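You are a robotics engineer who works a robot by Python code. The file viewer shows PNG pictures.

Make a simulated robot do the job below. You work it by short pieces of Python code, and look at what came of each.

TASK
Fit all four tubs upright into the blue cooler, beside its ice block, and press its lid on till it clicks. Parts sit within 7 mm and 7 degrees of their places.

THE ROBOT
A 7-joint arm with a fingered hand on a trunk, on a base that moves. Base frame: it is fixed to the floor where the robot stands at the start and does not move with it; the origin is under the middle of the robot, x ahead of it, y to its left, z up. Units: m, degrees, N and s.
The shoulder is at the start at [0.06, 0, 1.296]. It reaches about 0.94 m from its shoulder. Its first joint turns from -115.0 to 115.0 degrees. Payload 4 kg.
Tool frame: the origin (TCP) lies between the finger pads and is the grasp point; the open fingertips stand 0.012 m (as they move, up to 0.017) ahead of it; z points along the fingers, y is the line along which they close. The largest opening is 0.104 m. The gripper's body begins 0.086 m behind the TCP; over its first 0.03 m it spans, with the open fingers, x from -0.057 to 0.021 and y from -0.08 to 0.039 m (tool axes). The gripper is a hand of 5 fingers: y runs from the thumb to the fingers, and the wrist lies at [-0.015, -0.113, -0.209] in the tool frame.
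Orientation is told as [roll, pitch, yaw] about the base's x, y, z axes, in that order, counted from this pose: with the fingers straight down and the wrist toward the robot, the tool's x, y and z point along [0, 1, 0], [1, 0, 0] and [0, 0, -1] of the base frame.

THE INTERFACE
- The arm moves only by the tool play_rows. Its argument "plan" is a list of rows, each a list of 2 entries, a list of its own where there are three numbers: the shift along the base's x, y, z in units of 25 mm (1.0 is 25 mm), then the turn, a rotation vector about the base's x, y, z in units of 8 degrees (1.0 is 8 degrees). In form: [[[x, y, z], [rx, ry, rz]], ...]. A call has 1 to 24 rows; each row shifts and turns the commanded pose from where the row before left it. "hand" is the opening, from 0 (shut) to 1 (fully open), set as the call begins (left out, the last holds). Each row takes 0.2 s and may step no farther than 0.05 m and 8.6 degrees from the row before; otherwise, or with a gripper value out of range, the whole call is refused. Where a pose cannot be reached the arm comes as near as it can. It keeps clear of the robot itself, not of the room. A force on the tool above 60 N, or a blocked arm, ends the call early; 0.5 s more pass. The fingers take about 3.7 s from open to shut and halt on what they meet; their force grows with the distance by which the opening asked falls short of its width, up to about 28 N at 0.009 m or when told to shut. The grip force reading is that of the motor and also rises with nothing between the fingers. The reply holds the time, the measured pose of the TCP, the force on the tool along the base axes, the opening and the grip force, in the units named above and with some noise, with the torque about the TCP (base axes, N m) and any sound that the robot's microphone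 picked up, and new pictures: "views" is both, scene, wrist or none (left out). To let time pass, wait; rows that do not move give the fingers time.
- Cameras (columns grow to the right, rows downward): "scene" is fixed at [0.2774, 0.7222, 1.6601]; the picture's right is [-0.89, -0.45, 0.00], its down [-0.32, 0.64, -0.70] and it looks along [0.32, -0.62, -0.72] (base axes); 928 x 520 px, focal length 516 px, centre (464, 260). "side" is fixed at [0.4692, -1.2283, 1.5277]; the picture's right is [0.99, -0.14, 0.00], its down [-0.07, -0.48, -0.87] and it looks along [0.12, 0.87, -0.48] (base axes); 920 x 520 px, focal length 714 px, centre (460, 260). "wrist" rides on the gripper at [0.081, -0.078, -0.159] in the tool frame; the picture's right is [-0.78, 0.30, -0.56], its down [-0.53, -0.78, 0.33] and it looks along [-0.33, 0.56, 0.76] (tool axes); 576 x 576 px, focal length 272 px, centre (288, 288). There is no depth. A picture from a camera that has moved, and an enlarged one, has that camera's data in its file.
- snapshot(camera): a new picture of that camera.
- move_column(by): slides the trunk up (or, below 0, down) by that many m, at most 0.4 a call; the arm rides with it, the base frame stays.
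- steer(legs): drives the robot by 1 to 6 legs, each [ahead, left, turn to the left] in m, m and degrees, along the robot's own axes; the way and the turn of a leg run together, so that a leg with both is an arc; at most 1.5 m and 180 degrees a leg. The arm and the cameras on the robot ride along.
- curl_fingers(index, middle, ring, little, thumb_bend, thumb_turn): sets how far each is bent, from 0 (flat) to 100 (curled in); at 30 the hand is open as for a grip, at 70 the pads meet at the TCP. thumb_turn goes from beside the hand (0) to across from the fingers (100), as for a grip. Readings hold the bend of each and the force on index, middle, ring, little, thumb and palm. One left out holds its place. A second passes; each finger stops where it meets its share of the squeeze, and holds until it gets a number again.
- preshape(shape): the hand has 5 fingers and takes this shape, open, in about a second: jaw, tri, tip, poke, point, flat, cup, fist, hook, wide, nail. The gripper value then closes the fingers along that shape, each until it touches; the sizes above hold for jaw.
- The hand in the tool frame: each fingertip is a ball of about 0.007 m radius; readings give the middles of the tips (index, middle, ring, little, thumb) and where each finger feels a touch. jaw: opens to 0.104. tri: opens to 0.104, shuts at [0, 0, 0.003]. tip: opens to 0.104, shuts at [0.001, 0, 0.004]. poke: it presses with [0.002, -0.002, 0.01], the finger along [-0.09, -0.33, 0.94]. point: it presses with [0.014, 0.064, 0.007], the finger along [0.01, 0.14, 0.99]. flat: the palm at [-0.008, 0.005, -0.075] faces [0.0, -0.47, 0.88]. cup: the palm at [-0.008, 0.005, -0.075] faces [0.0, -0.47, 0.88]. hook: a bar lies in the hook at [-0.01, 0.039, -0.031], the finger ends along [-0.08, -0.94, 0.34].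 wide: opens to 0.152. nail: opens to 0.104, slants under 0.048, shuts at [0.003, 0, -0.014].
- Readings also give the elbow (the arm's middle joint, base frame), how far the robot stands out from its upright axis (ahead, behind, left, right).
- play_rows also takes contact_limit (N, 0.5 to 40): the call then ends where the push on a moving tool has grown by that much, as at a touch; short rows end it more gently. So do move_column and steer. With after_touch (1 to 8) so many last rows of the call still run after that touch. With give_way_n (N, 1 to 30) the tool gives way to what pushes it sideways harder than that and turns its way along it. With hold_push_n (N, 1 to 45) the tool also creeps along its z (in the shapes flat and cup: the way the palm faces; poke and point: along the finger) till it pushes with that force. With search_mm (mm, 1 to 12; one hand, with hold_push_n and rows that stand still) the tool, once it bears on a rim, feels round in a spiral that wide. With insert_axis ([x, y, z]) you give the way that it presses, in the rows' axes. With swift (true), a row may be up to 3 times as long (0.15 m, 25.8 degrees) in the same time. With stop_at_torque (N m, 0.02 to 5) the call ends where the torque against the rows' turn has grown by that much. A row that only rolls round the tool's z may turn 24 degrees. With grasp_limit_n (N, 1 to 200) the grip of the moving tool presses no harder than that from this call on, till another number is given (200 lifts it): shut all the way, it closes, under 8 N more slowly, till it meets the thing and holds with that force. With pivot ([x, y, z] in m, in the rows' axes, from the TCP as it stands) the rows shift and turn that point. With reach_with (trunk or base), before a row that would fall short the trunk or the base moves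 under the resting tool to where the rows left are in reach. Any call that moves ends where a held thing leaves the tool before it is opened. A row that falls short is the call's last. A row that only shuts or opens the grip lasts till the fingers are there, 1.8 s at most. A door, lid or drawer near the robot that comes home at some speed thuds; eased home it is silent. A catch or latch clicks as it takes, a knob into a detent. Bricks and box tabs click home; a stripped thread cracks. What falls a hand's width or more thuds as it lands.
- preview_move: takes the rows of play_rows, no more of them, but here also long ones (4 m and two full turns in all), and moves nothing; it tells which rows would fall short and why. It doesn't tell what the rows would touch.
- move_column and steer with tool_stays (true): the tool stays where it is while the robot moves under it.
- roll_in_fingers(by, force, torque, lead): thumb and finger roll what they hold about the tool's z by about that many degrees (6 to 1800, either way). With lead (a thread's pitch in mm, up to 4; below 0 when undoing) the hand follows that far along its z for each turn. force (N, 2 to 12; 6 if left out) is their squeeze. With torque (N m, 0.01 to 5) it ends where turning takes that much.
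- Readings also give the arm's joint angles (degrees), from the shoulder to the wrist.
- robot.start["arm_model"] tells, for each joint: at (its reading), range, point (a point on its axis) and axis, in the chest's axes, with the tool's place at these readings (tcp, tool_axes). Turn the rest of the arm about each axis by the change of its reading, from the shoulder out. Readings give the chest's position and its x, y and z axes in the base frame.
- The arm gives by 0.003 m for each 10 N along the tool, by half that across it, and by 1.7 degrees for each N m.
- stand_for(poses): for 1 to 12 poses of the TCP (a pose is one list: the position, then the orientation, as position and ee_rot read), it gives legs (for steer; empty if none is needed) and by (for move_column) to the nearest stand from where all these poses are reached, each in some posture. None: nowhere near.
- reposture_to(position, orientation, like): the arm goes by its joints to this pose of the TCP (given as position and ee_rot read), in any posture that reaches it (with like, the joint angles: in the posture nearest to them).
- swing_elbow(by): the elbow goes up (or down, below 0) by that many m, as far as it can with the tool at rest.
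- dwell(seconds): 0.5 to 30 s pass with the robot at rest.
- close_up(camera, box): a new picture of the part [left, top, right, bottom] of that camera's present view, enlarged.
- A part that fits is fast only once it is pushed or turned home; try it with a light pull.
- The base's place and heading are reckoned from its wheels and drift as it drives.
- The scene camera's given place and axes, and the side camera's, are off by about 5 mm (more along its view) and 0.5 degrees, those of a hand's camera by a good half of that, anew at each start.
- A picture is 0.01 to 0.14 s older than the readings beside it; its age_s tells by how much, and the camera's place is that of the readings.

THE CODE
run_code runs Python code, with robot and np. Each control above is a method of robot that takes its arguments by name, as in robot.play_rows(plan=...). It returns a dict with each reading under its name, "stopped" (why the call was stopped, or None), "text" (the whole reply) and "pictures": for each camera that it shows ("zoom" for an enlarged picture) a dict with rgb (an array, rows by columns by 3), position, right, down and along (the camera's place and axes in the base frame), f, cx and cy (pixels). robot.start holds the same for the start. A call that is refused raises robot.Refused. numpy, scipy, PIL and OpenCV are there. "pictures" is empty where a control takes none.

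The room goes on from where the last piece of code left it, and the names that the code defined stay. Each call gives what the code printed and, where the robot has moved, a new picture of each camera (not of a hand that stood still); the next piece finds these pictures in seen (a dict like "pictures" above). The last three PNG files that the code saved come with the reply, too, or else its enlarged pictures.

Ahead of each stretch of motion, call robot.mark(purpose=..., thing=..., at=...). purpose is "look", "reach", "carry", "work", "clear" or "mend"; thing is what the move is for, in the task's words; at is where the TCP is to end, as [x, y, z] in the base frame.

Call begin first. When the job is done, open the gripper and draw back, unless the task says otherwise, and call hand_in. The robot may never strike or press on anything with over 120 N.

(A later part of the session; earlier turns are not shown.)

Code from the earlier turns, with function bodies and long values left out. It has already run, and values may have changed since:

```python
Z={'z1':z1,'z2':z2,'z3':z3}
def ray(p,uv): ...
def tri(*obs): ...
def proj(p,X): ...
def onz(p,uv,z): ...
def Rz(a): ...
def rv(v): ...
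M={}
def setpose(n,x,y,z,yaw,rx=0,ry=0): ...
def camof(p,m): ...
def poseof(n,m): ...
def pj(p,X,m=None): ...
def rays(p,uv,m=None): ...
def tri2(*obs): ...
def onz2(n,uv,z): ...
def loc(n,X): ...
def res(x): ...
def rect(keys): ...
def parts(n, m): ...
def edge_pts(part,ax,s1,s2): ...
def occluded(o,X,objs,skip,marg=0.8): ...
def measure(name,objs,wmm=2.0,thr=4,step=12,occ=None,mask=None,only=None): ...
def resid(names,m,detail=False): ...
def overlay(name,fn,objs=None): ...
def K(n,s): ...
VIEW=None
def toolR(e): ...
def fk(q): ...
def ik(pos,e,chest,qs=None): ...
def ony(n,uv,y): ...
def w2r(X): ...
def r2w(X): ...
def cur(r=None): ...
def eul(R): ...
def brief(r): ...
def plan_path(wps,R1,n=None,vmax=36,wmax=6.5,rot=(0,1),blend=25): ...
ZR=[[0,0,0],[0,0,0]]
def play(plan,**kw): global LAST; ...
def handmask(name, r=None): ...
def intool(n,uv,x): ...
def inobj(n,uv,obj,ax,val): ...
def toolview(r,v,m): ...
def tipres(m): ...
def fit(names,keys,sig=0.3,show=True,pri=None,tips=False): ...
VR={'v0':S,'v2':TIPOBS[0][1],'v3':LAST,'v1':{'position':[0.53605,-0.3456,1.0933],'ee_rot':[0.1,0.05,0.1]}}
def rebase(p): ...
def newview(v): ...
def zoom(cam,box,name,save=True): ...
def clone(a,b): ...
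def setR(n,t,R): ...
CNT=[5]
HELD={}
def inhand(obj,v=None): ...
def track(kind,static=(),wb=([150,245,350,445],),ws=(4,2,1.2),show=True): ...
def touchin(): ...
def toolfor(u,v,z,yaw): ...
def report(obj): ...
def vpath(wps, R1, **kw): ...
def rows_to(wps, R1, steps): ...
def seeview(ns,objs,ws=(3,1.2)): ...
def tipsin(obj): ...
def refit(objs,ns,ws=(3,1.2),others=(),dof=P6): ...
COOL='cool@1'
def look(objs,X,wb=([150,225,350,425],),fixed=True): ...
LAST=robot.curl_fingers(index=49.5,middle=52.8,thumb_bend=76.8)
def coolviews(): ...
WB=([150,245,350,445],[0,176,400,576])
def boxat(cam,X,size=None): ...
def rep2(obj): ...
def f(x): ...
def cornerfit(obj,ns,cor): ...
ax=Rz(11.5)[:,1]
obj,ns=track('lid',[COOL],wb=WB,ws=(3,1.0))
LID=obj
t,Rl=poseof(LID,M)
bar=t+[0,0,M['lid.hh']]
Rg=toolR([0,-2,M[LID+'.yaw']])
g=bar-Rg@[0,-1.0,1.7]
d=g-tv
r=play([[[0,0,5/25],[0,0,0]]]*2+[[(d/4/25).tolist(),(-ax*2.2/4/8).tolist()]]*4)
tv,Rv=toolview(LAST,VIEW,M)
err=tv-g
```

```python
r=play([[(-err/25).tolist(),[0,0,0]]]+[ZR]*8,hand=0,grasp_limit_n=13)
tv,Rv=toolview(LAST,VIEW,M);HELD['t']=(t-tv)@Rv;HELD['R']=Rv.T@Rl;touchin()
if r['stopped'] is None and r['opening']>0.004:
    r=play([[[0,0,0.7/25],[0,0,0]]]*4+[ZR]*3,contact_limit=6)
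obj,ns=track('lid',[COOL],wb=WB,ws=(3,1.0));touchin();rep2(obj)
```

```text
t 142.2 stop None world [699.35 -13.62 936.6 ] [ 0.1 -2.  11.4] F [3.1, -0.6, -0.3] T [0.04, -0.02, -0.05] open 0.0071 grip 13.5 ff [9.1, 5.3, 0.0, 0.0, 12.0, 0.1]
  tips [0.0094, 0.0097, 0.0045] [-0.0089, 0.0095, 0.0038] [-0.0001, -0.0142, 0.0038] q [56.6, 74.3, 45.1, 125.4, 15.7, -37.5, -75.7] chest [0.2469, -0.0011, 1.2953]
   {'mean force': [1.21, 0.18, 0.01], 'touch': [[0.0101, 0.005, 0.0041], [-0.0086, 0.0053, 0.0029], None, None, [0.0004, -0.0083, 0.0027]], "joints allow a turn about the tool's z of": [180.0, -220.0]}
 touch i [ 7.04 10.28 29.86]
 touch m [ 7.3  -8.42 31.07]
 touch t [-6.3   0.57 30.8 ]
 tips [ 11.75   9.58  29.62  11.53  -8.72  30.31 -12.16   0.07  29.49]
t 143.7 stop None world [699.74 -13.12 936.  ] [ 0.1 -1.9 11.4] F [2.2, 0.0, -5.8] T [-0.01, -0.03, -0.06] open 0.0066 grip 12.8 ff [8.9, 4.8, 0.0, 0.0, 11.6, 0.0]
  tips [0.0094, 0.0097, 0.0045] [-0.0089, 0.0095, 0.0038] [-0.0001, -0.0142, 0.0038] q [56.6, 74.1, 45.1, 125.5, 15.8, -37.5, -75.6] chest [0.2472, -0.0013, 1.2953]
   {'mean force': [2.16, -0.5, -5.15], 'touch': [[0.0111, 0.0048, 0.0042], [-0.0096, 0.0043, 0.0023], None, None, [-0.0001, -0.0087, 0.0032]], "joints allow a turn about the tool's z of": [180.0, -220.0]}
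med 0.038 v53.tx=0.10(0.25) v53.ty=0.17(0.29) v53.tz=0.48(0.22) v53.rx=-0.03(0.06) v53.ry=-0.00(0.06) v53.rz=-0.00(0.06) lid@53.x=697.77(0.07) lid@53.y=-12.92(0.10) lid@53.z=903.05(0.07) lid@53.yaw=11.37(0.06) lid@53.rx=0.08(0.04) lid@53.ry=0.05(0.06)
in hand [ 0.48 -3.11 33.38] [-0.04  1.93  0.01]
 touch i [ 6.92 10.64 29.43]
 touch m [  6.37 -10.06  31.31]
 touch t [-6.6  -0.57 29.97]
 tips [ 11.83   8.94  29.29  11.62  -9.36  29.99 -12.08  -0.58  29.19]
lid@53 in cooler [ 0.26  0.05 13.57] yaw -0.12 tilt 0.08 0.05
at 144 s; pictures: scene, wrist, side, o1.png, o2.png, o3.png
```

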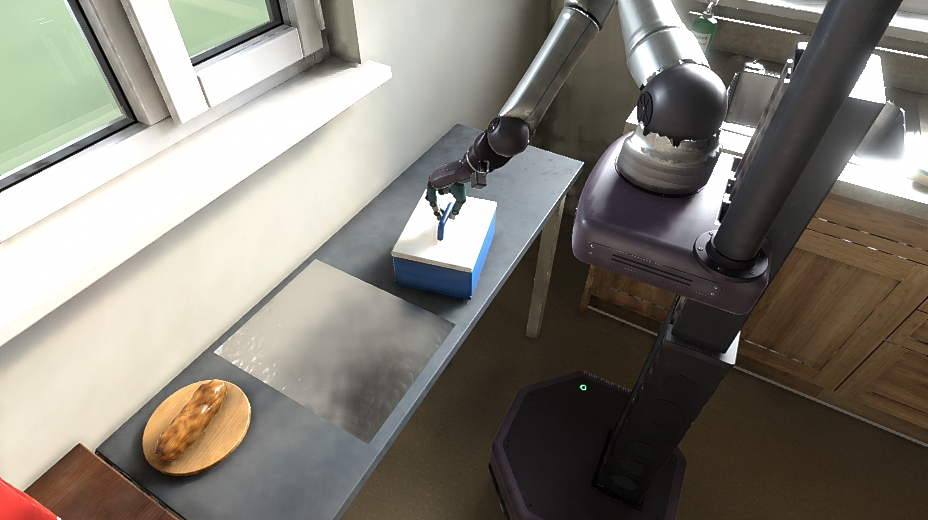

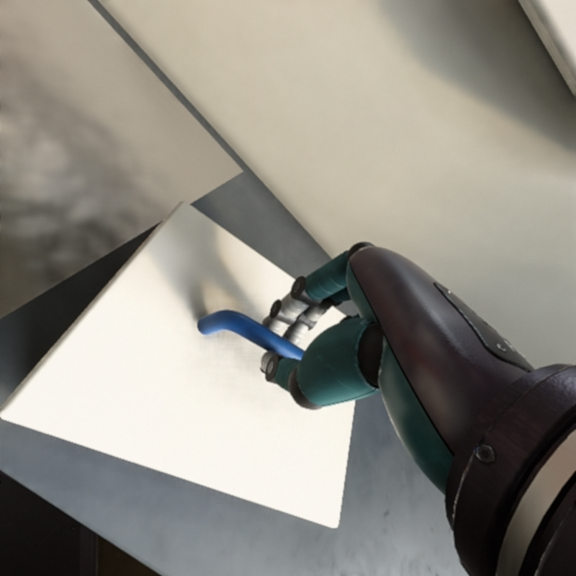

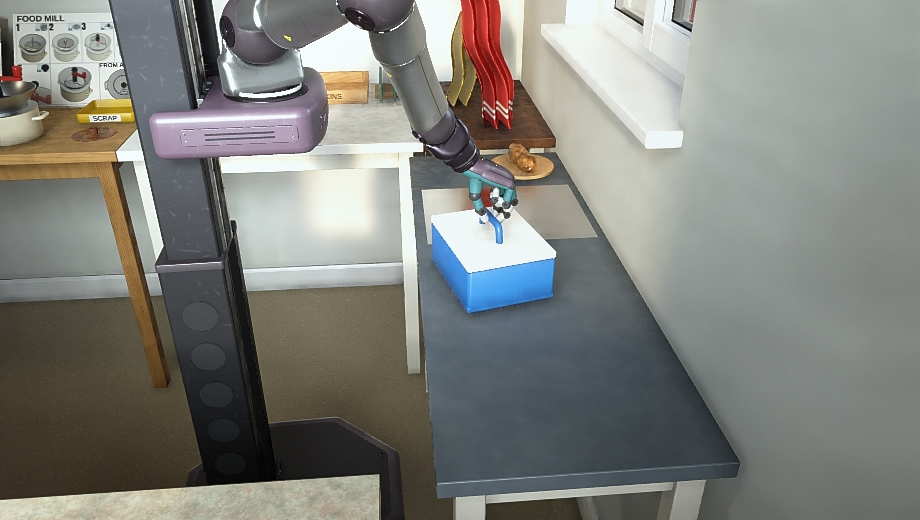

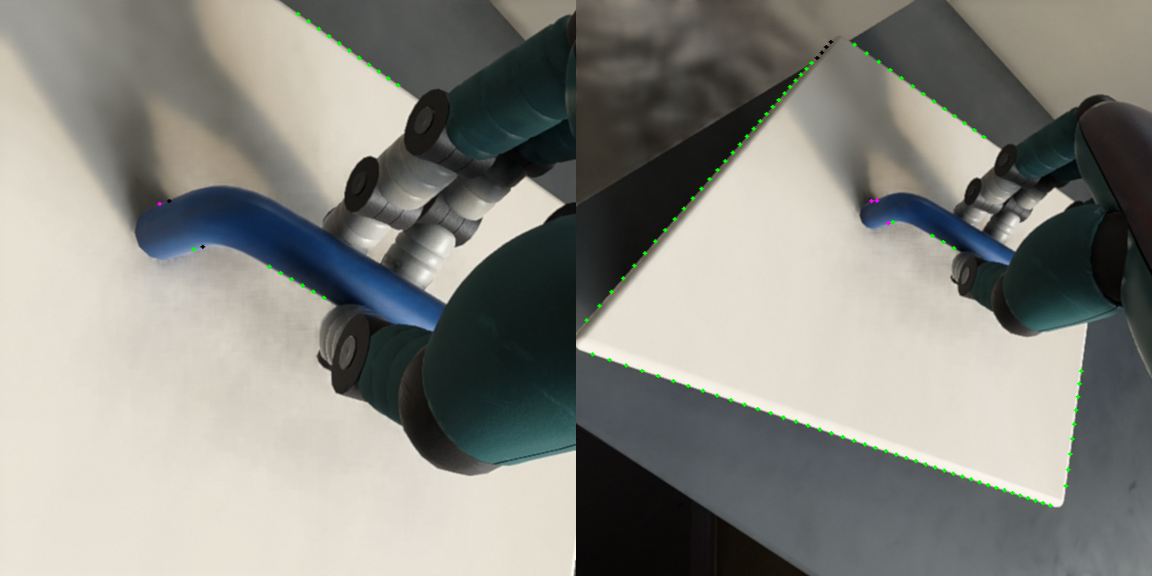

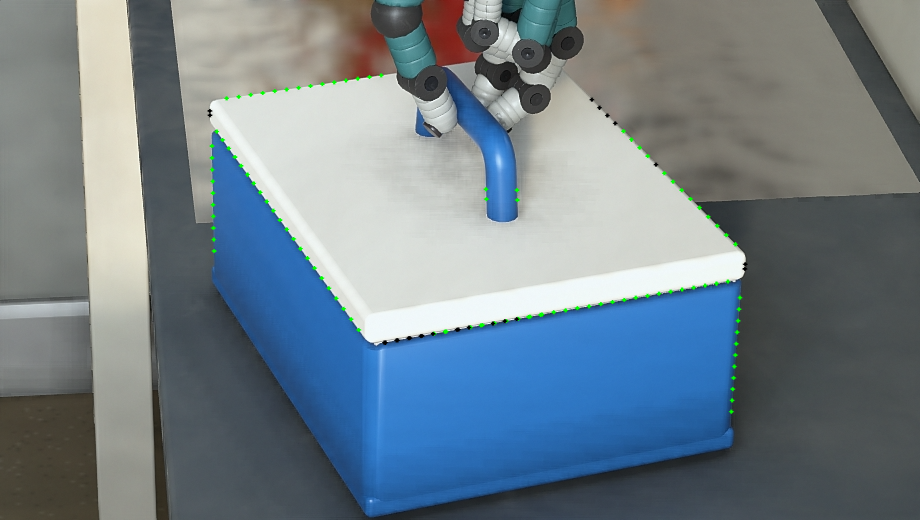

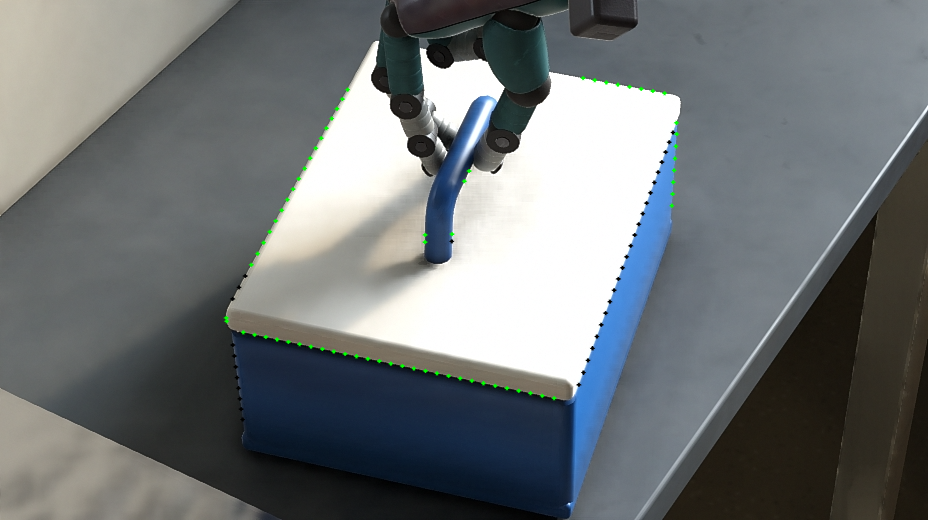

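```python
p,R=cur();end=p+[-50,-90,140]
robot.mark(purpose='clear',thing="cooler's lid",at=(w2r(end)/1000).round(4).tolist())
pl=[ZR]*5+plan_path([p+[0,0,60],end],None,vmax=26)
print(robot.preview_move(plan=pl)['text'])
r=play(pl,hand=1.0)
CNT[0]+=1;newview(f'v{CNT[0]}');clone(obj,'lid@end');X=poseof('lid@end',M)[0]
zoom('side',boxat('side',X),'end_side');zoom('scene',boxat('scene',X),'end_scene')
refit(['lid@end'],['end_side','end_scene'],ws=(2,1),others=[COOL]);rep2('lid@end')
```

```text
every row is in reach
fingertips at the last pose, as now bent (base frame): [[0.654, -0.095, 1.073], [0.659, -0.113, 1.075], [0.645, -0.132, 1.143], [0.646, -0.144, 1.149], [0.634, -0.109, 1.075]]
t 149.4 stop None world [ 648.36 -102.7  1079.2 ] [ 0.  -1.9 11.5] F [-0.5, -0.9, -0.4] T [0.0, 0.01, -0.02] open 0.0967 grip 0.1 ff [0.1, 0.1, 0.0, 0.1, 0.1, 0.0]
  tips [0.009, 0.0577, 0.0037] [-0.0089, 0.0594, 0.004] [0.0002, -0.0601, 0.0006] q [82.4, 40.3, 56.3, 134.9, 21.8, -7.0, -74.8] chest [0.2442, -0.0016, 1.2958]
   {"joints allow a turn about the tool's z of": [360.0, -210.0]}
med 0.046 lid@end.x=697.80(0.06) lid@end.y=-12.93(0.09) lid@end.z=903.06(0.07) lid@end.yaw=11.36(0.06) lid@end.rx=0.06(0.04) lid@end.ry=0.06(0.06)
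lid@end in cooler [ 0.29  0.03 13.58] yaw -0.13 tilt 0.06 0.06
at 150 s; pictures: scene, wrist, side, end_side.png, end_scene.png
```

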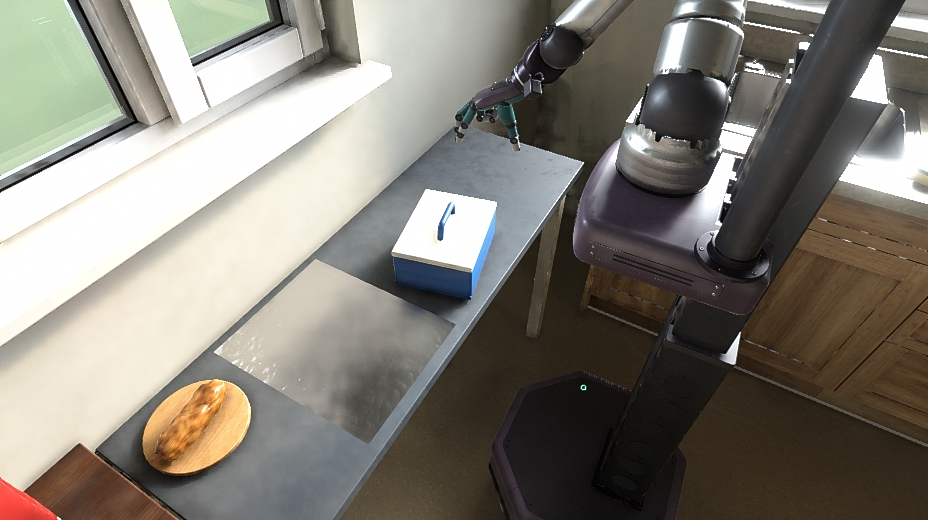

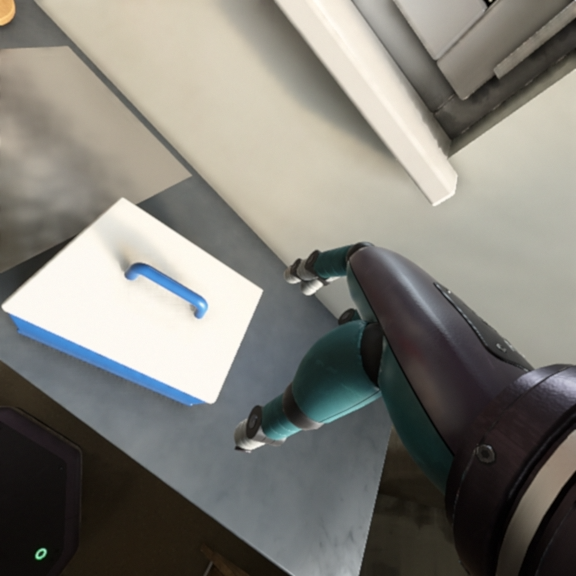

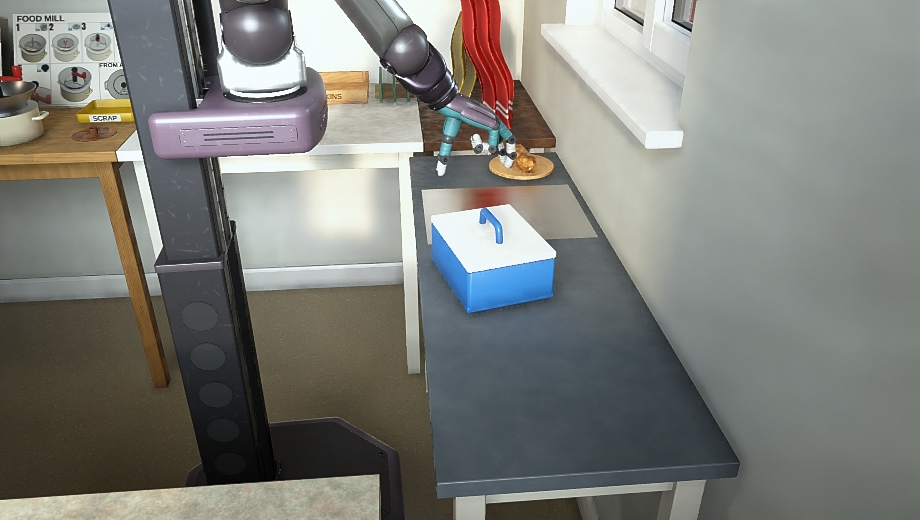

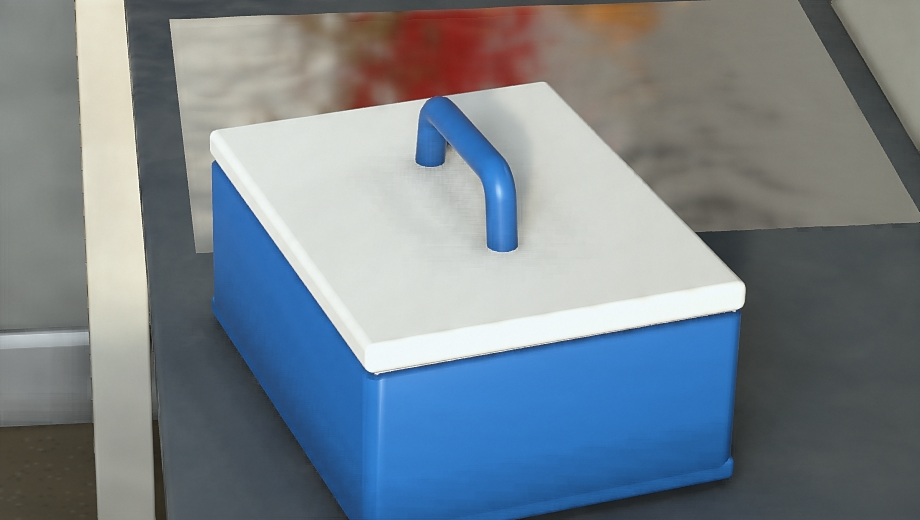

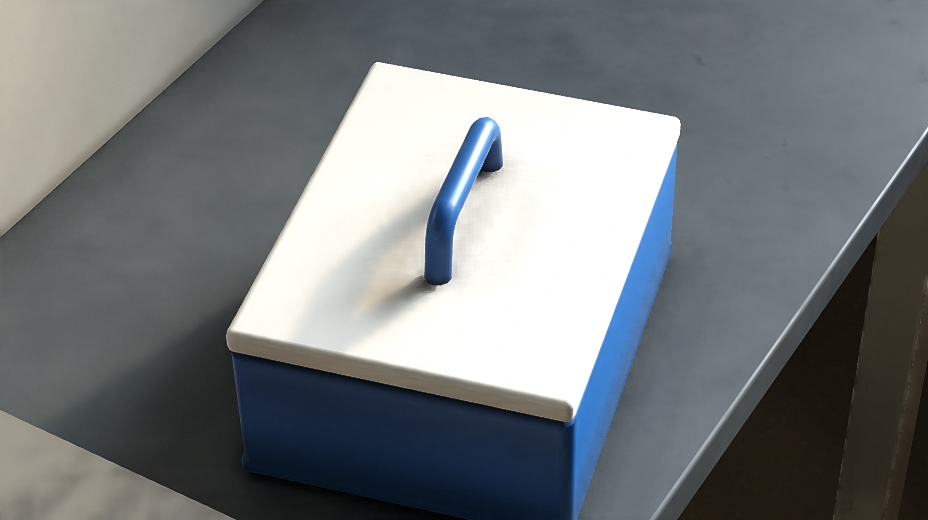

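Request:
hand_in()

```text
Handed in.
```

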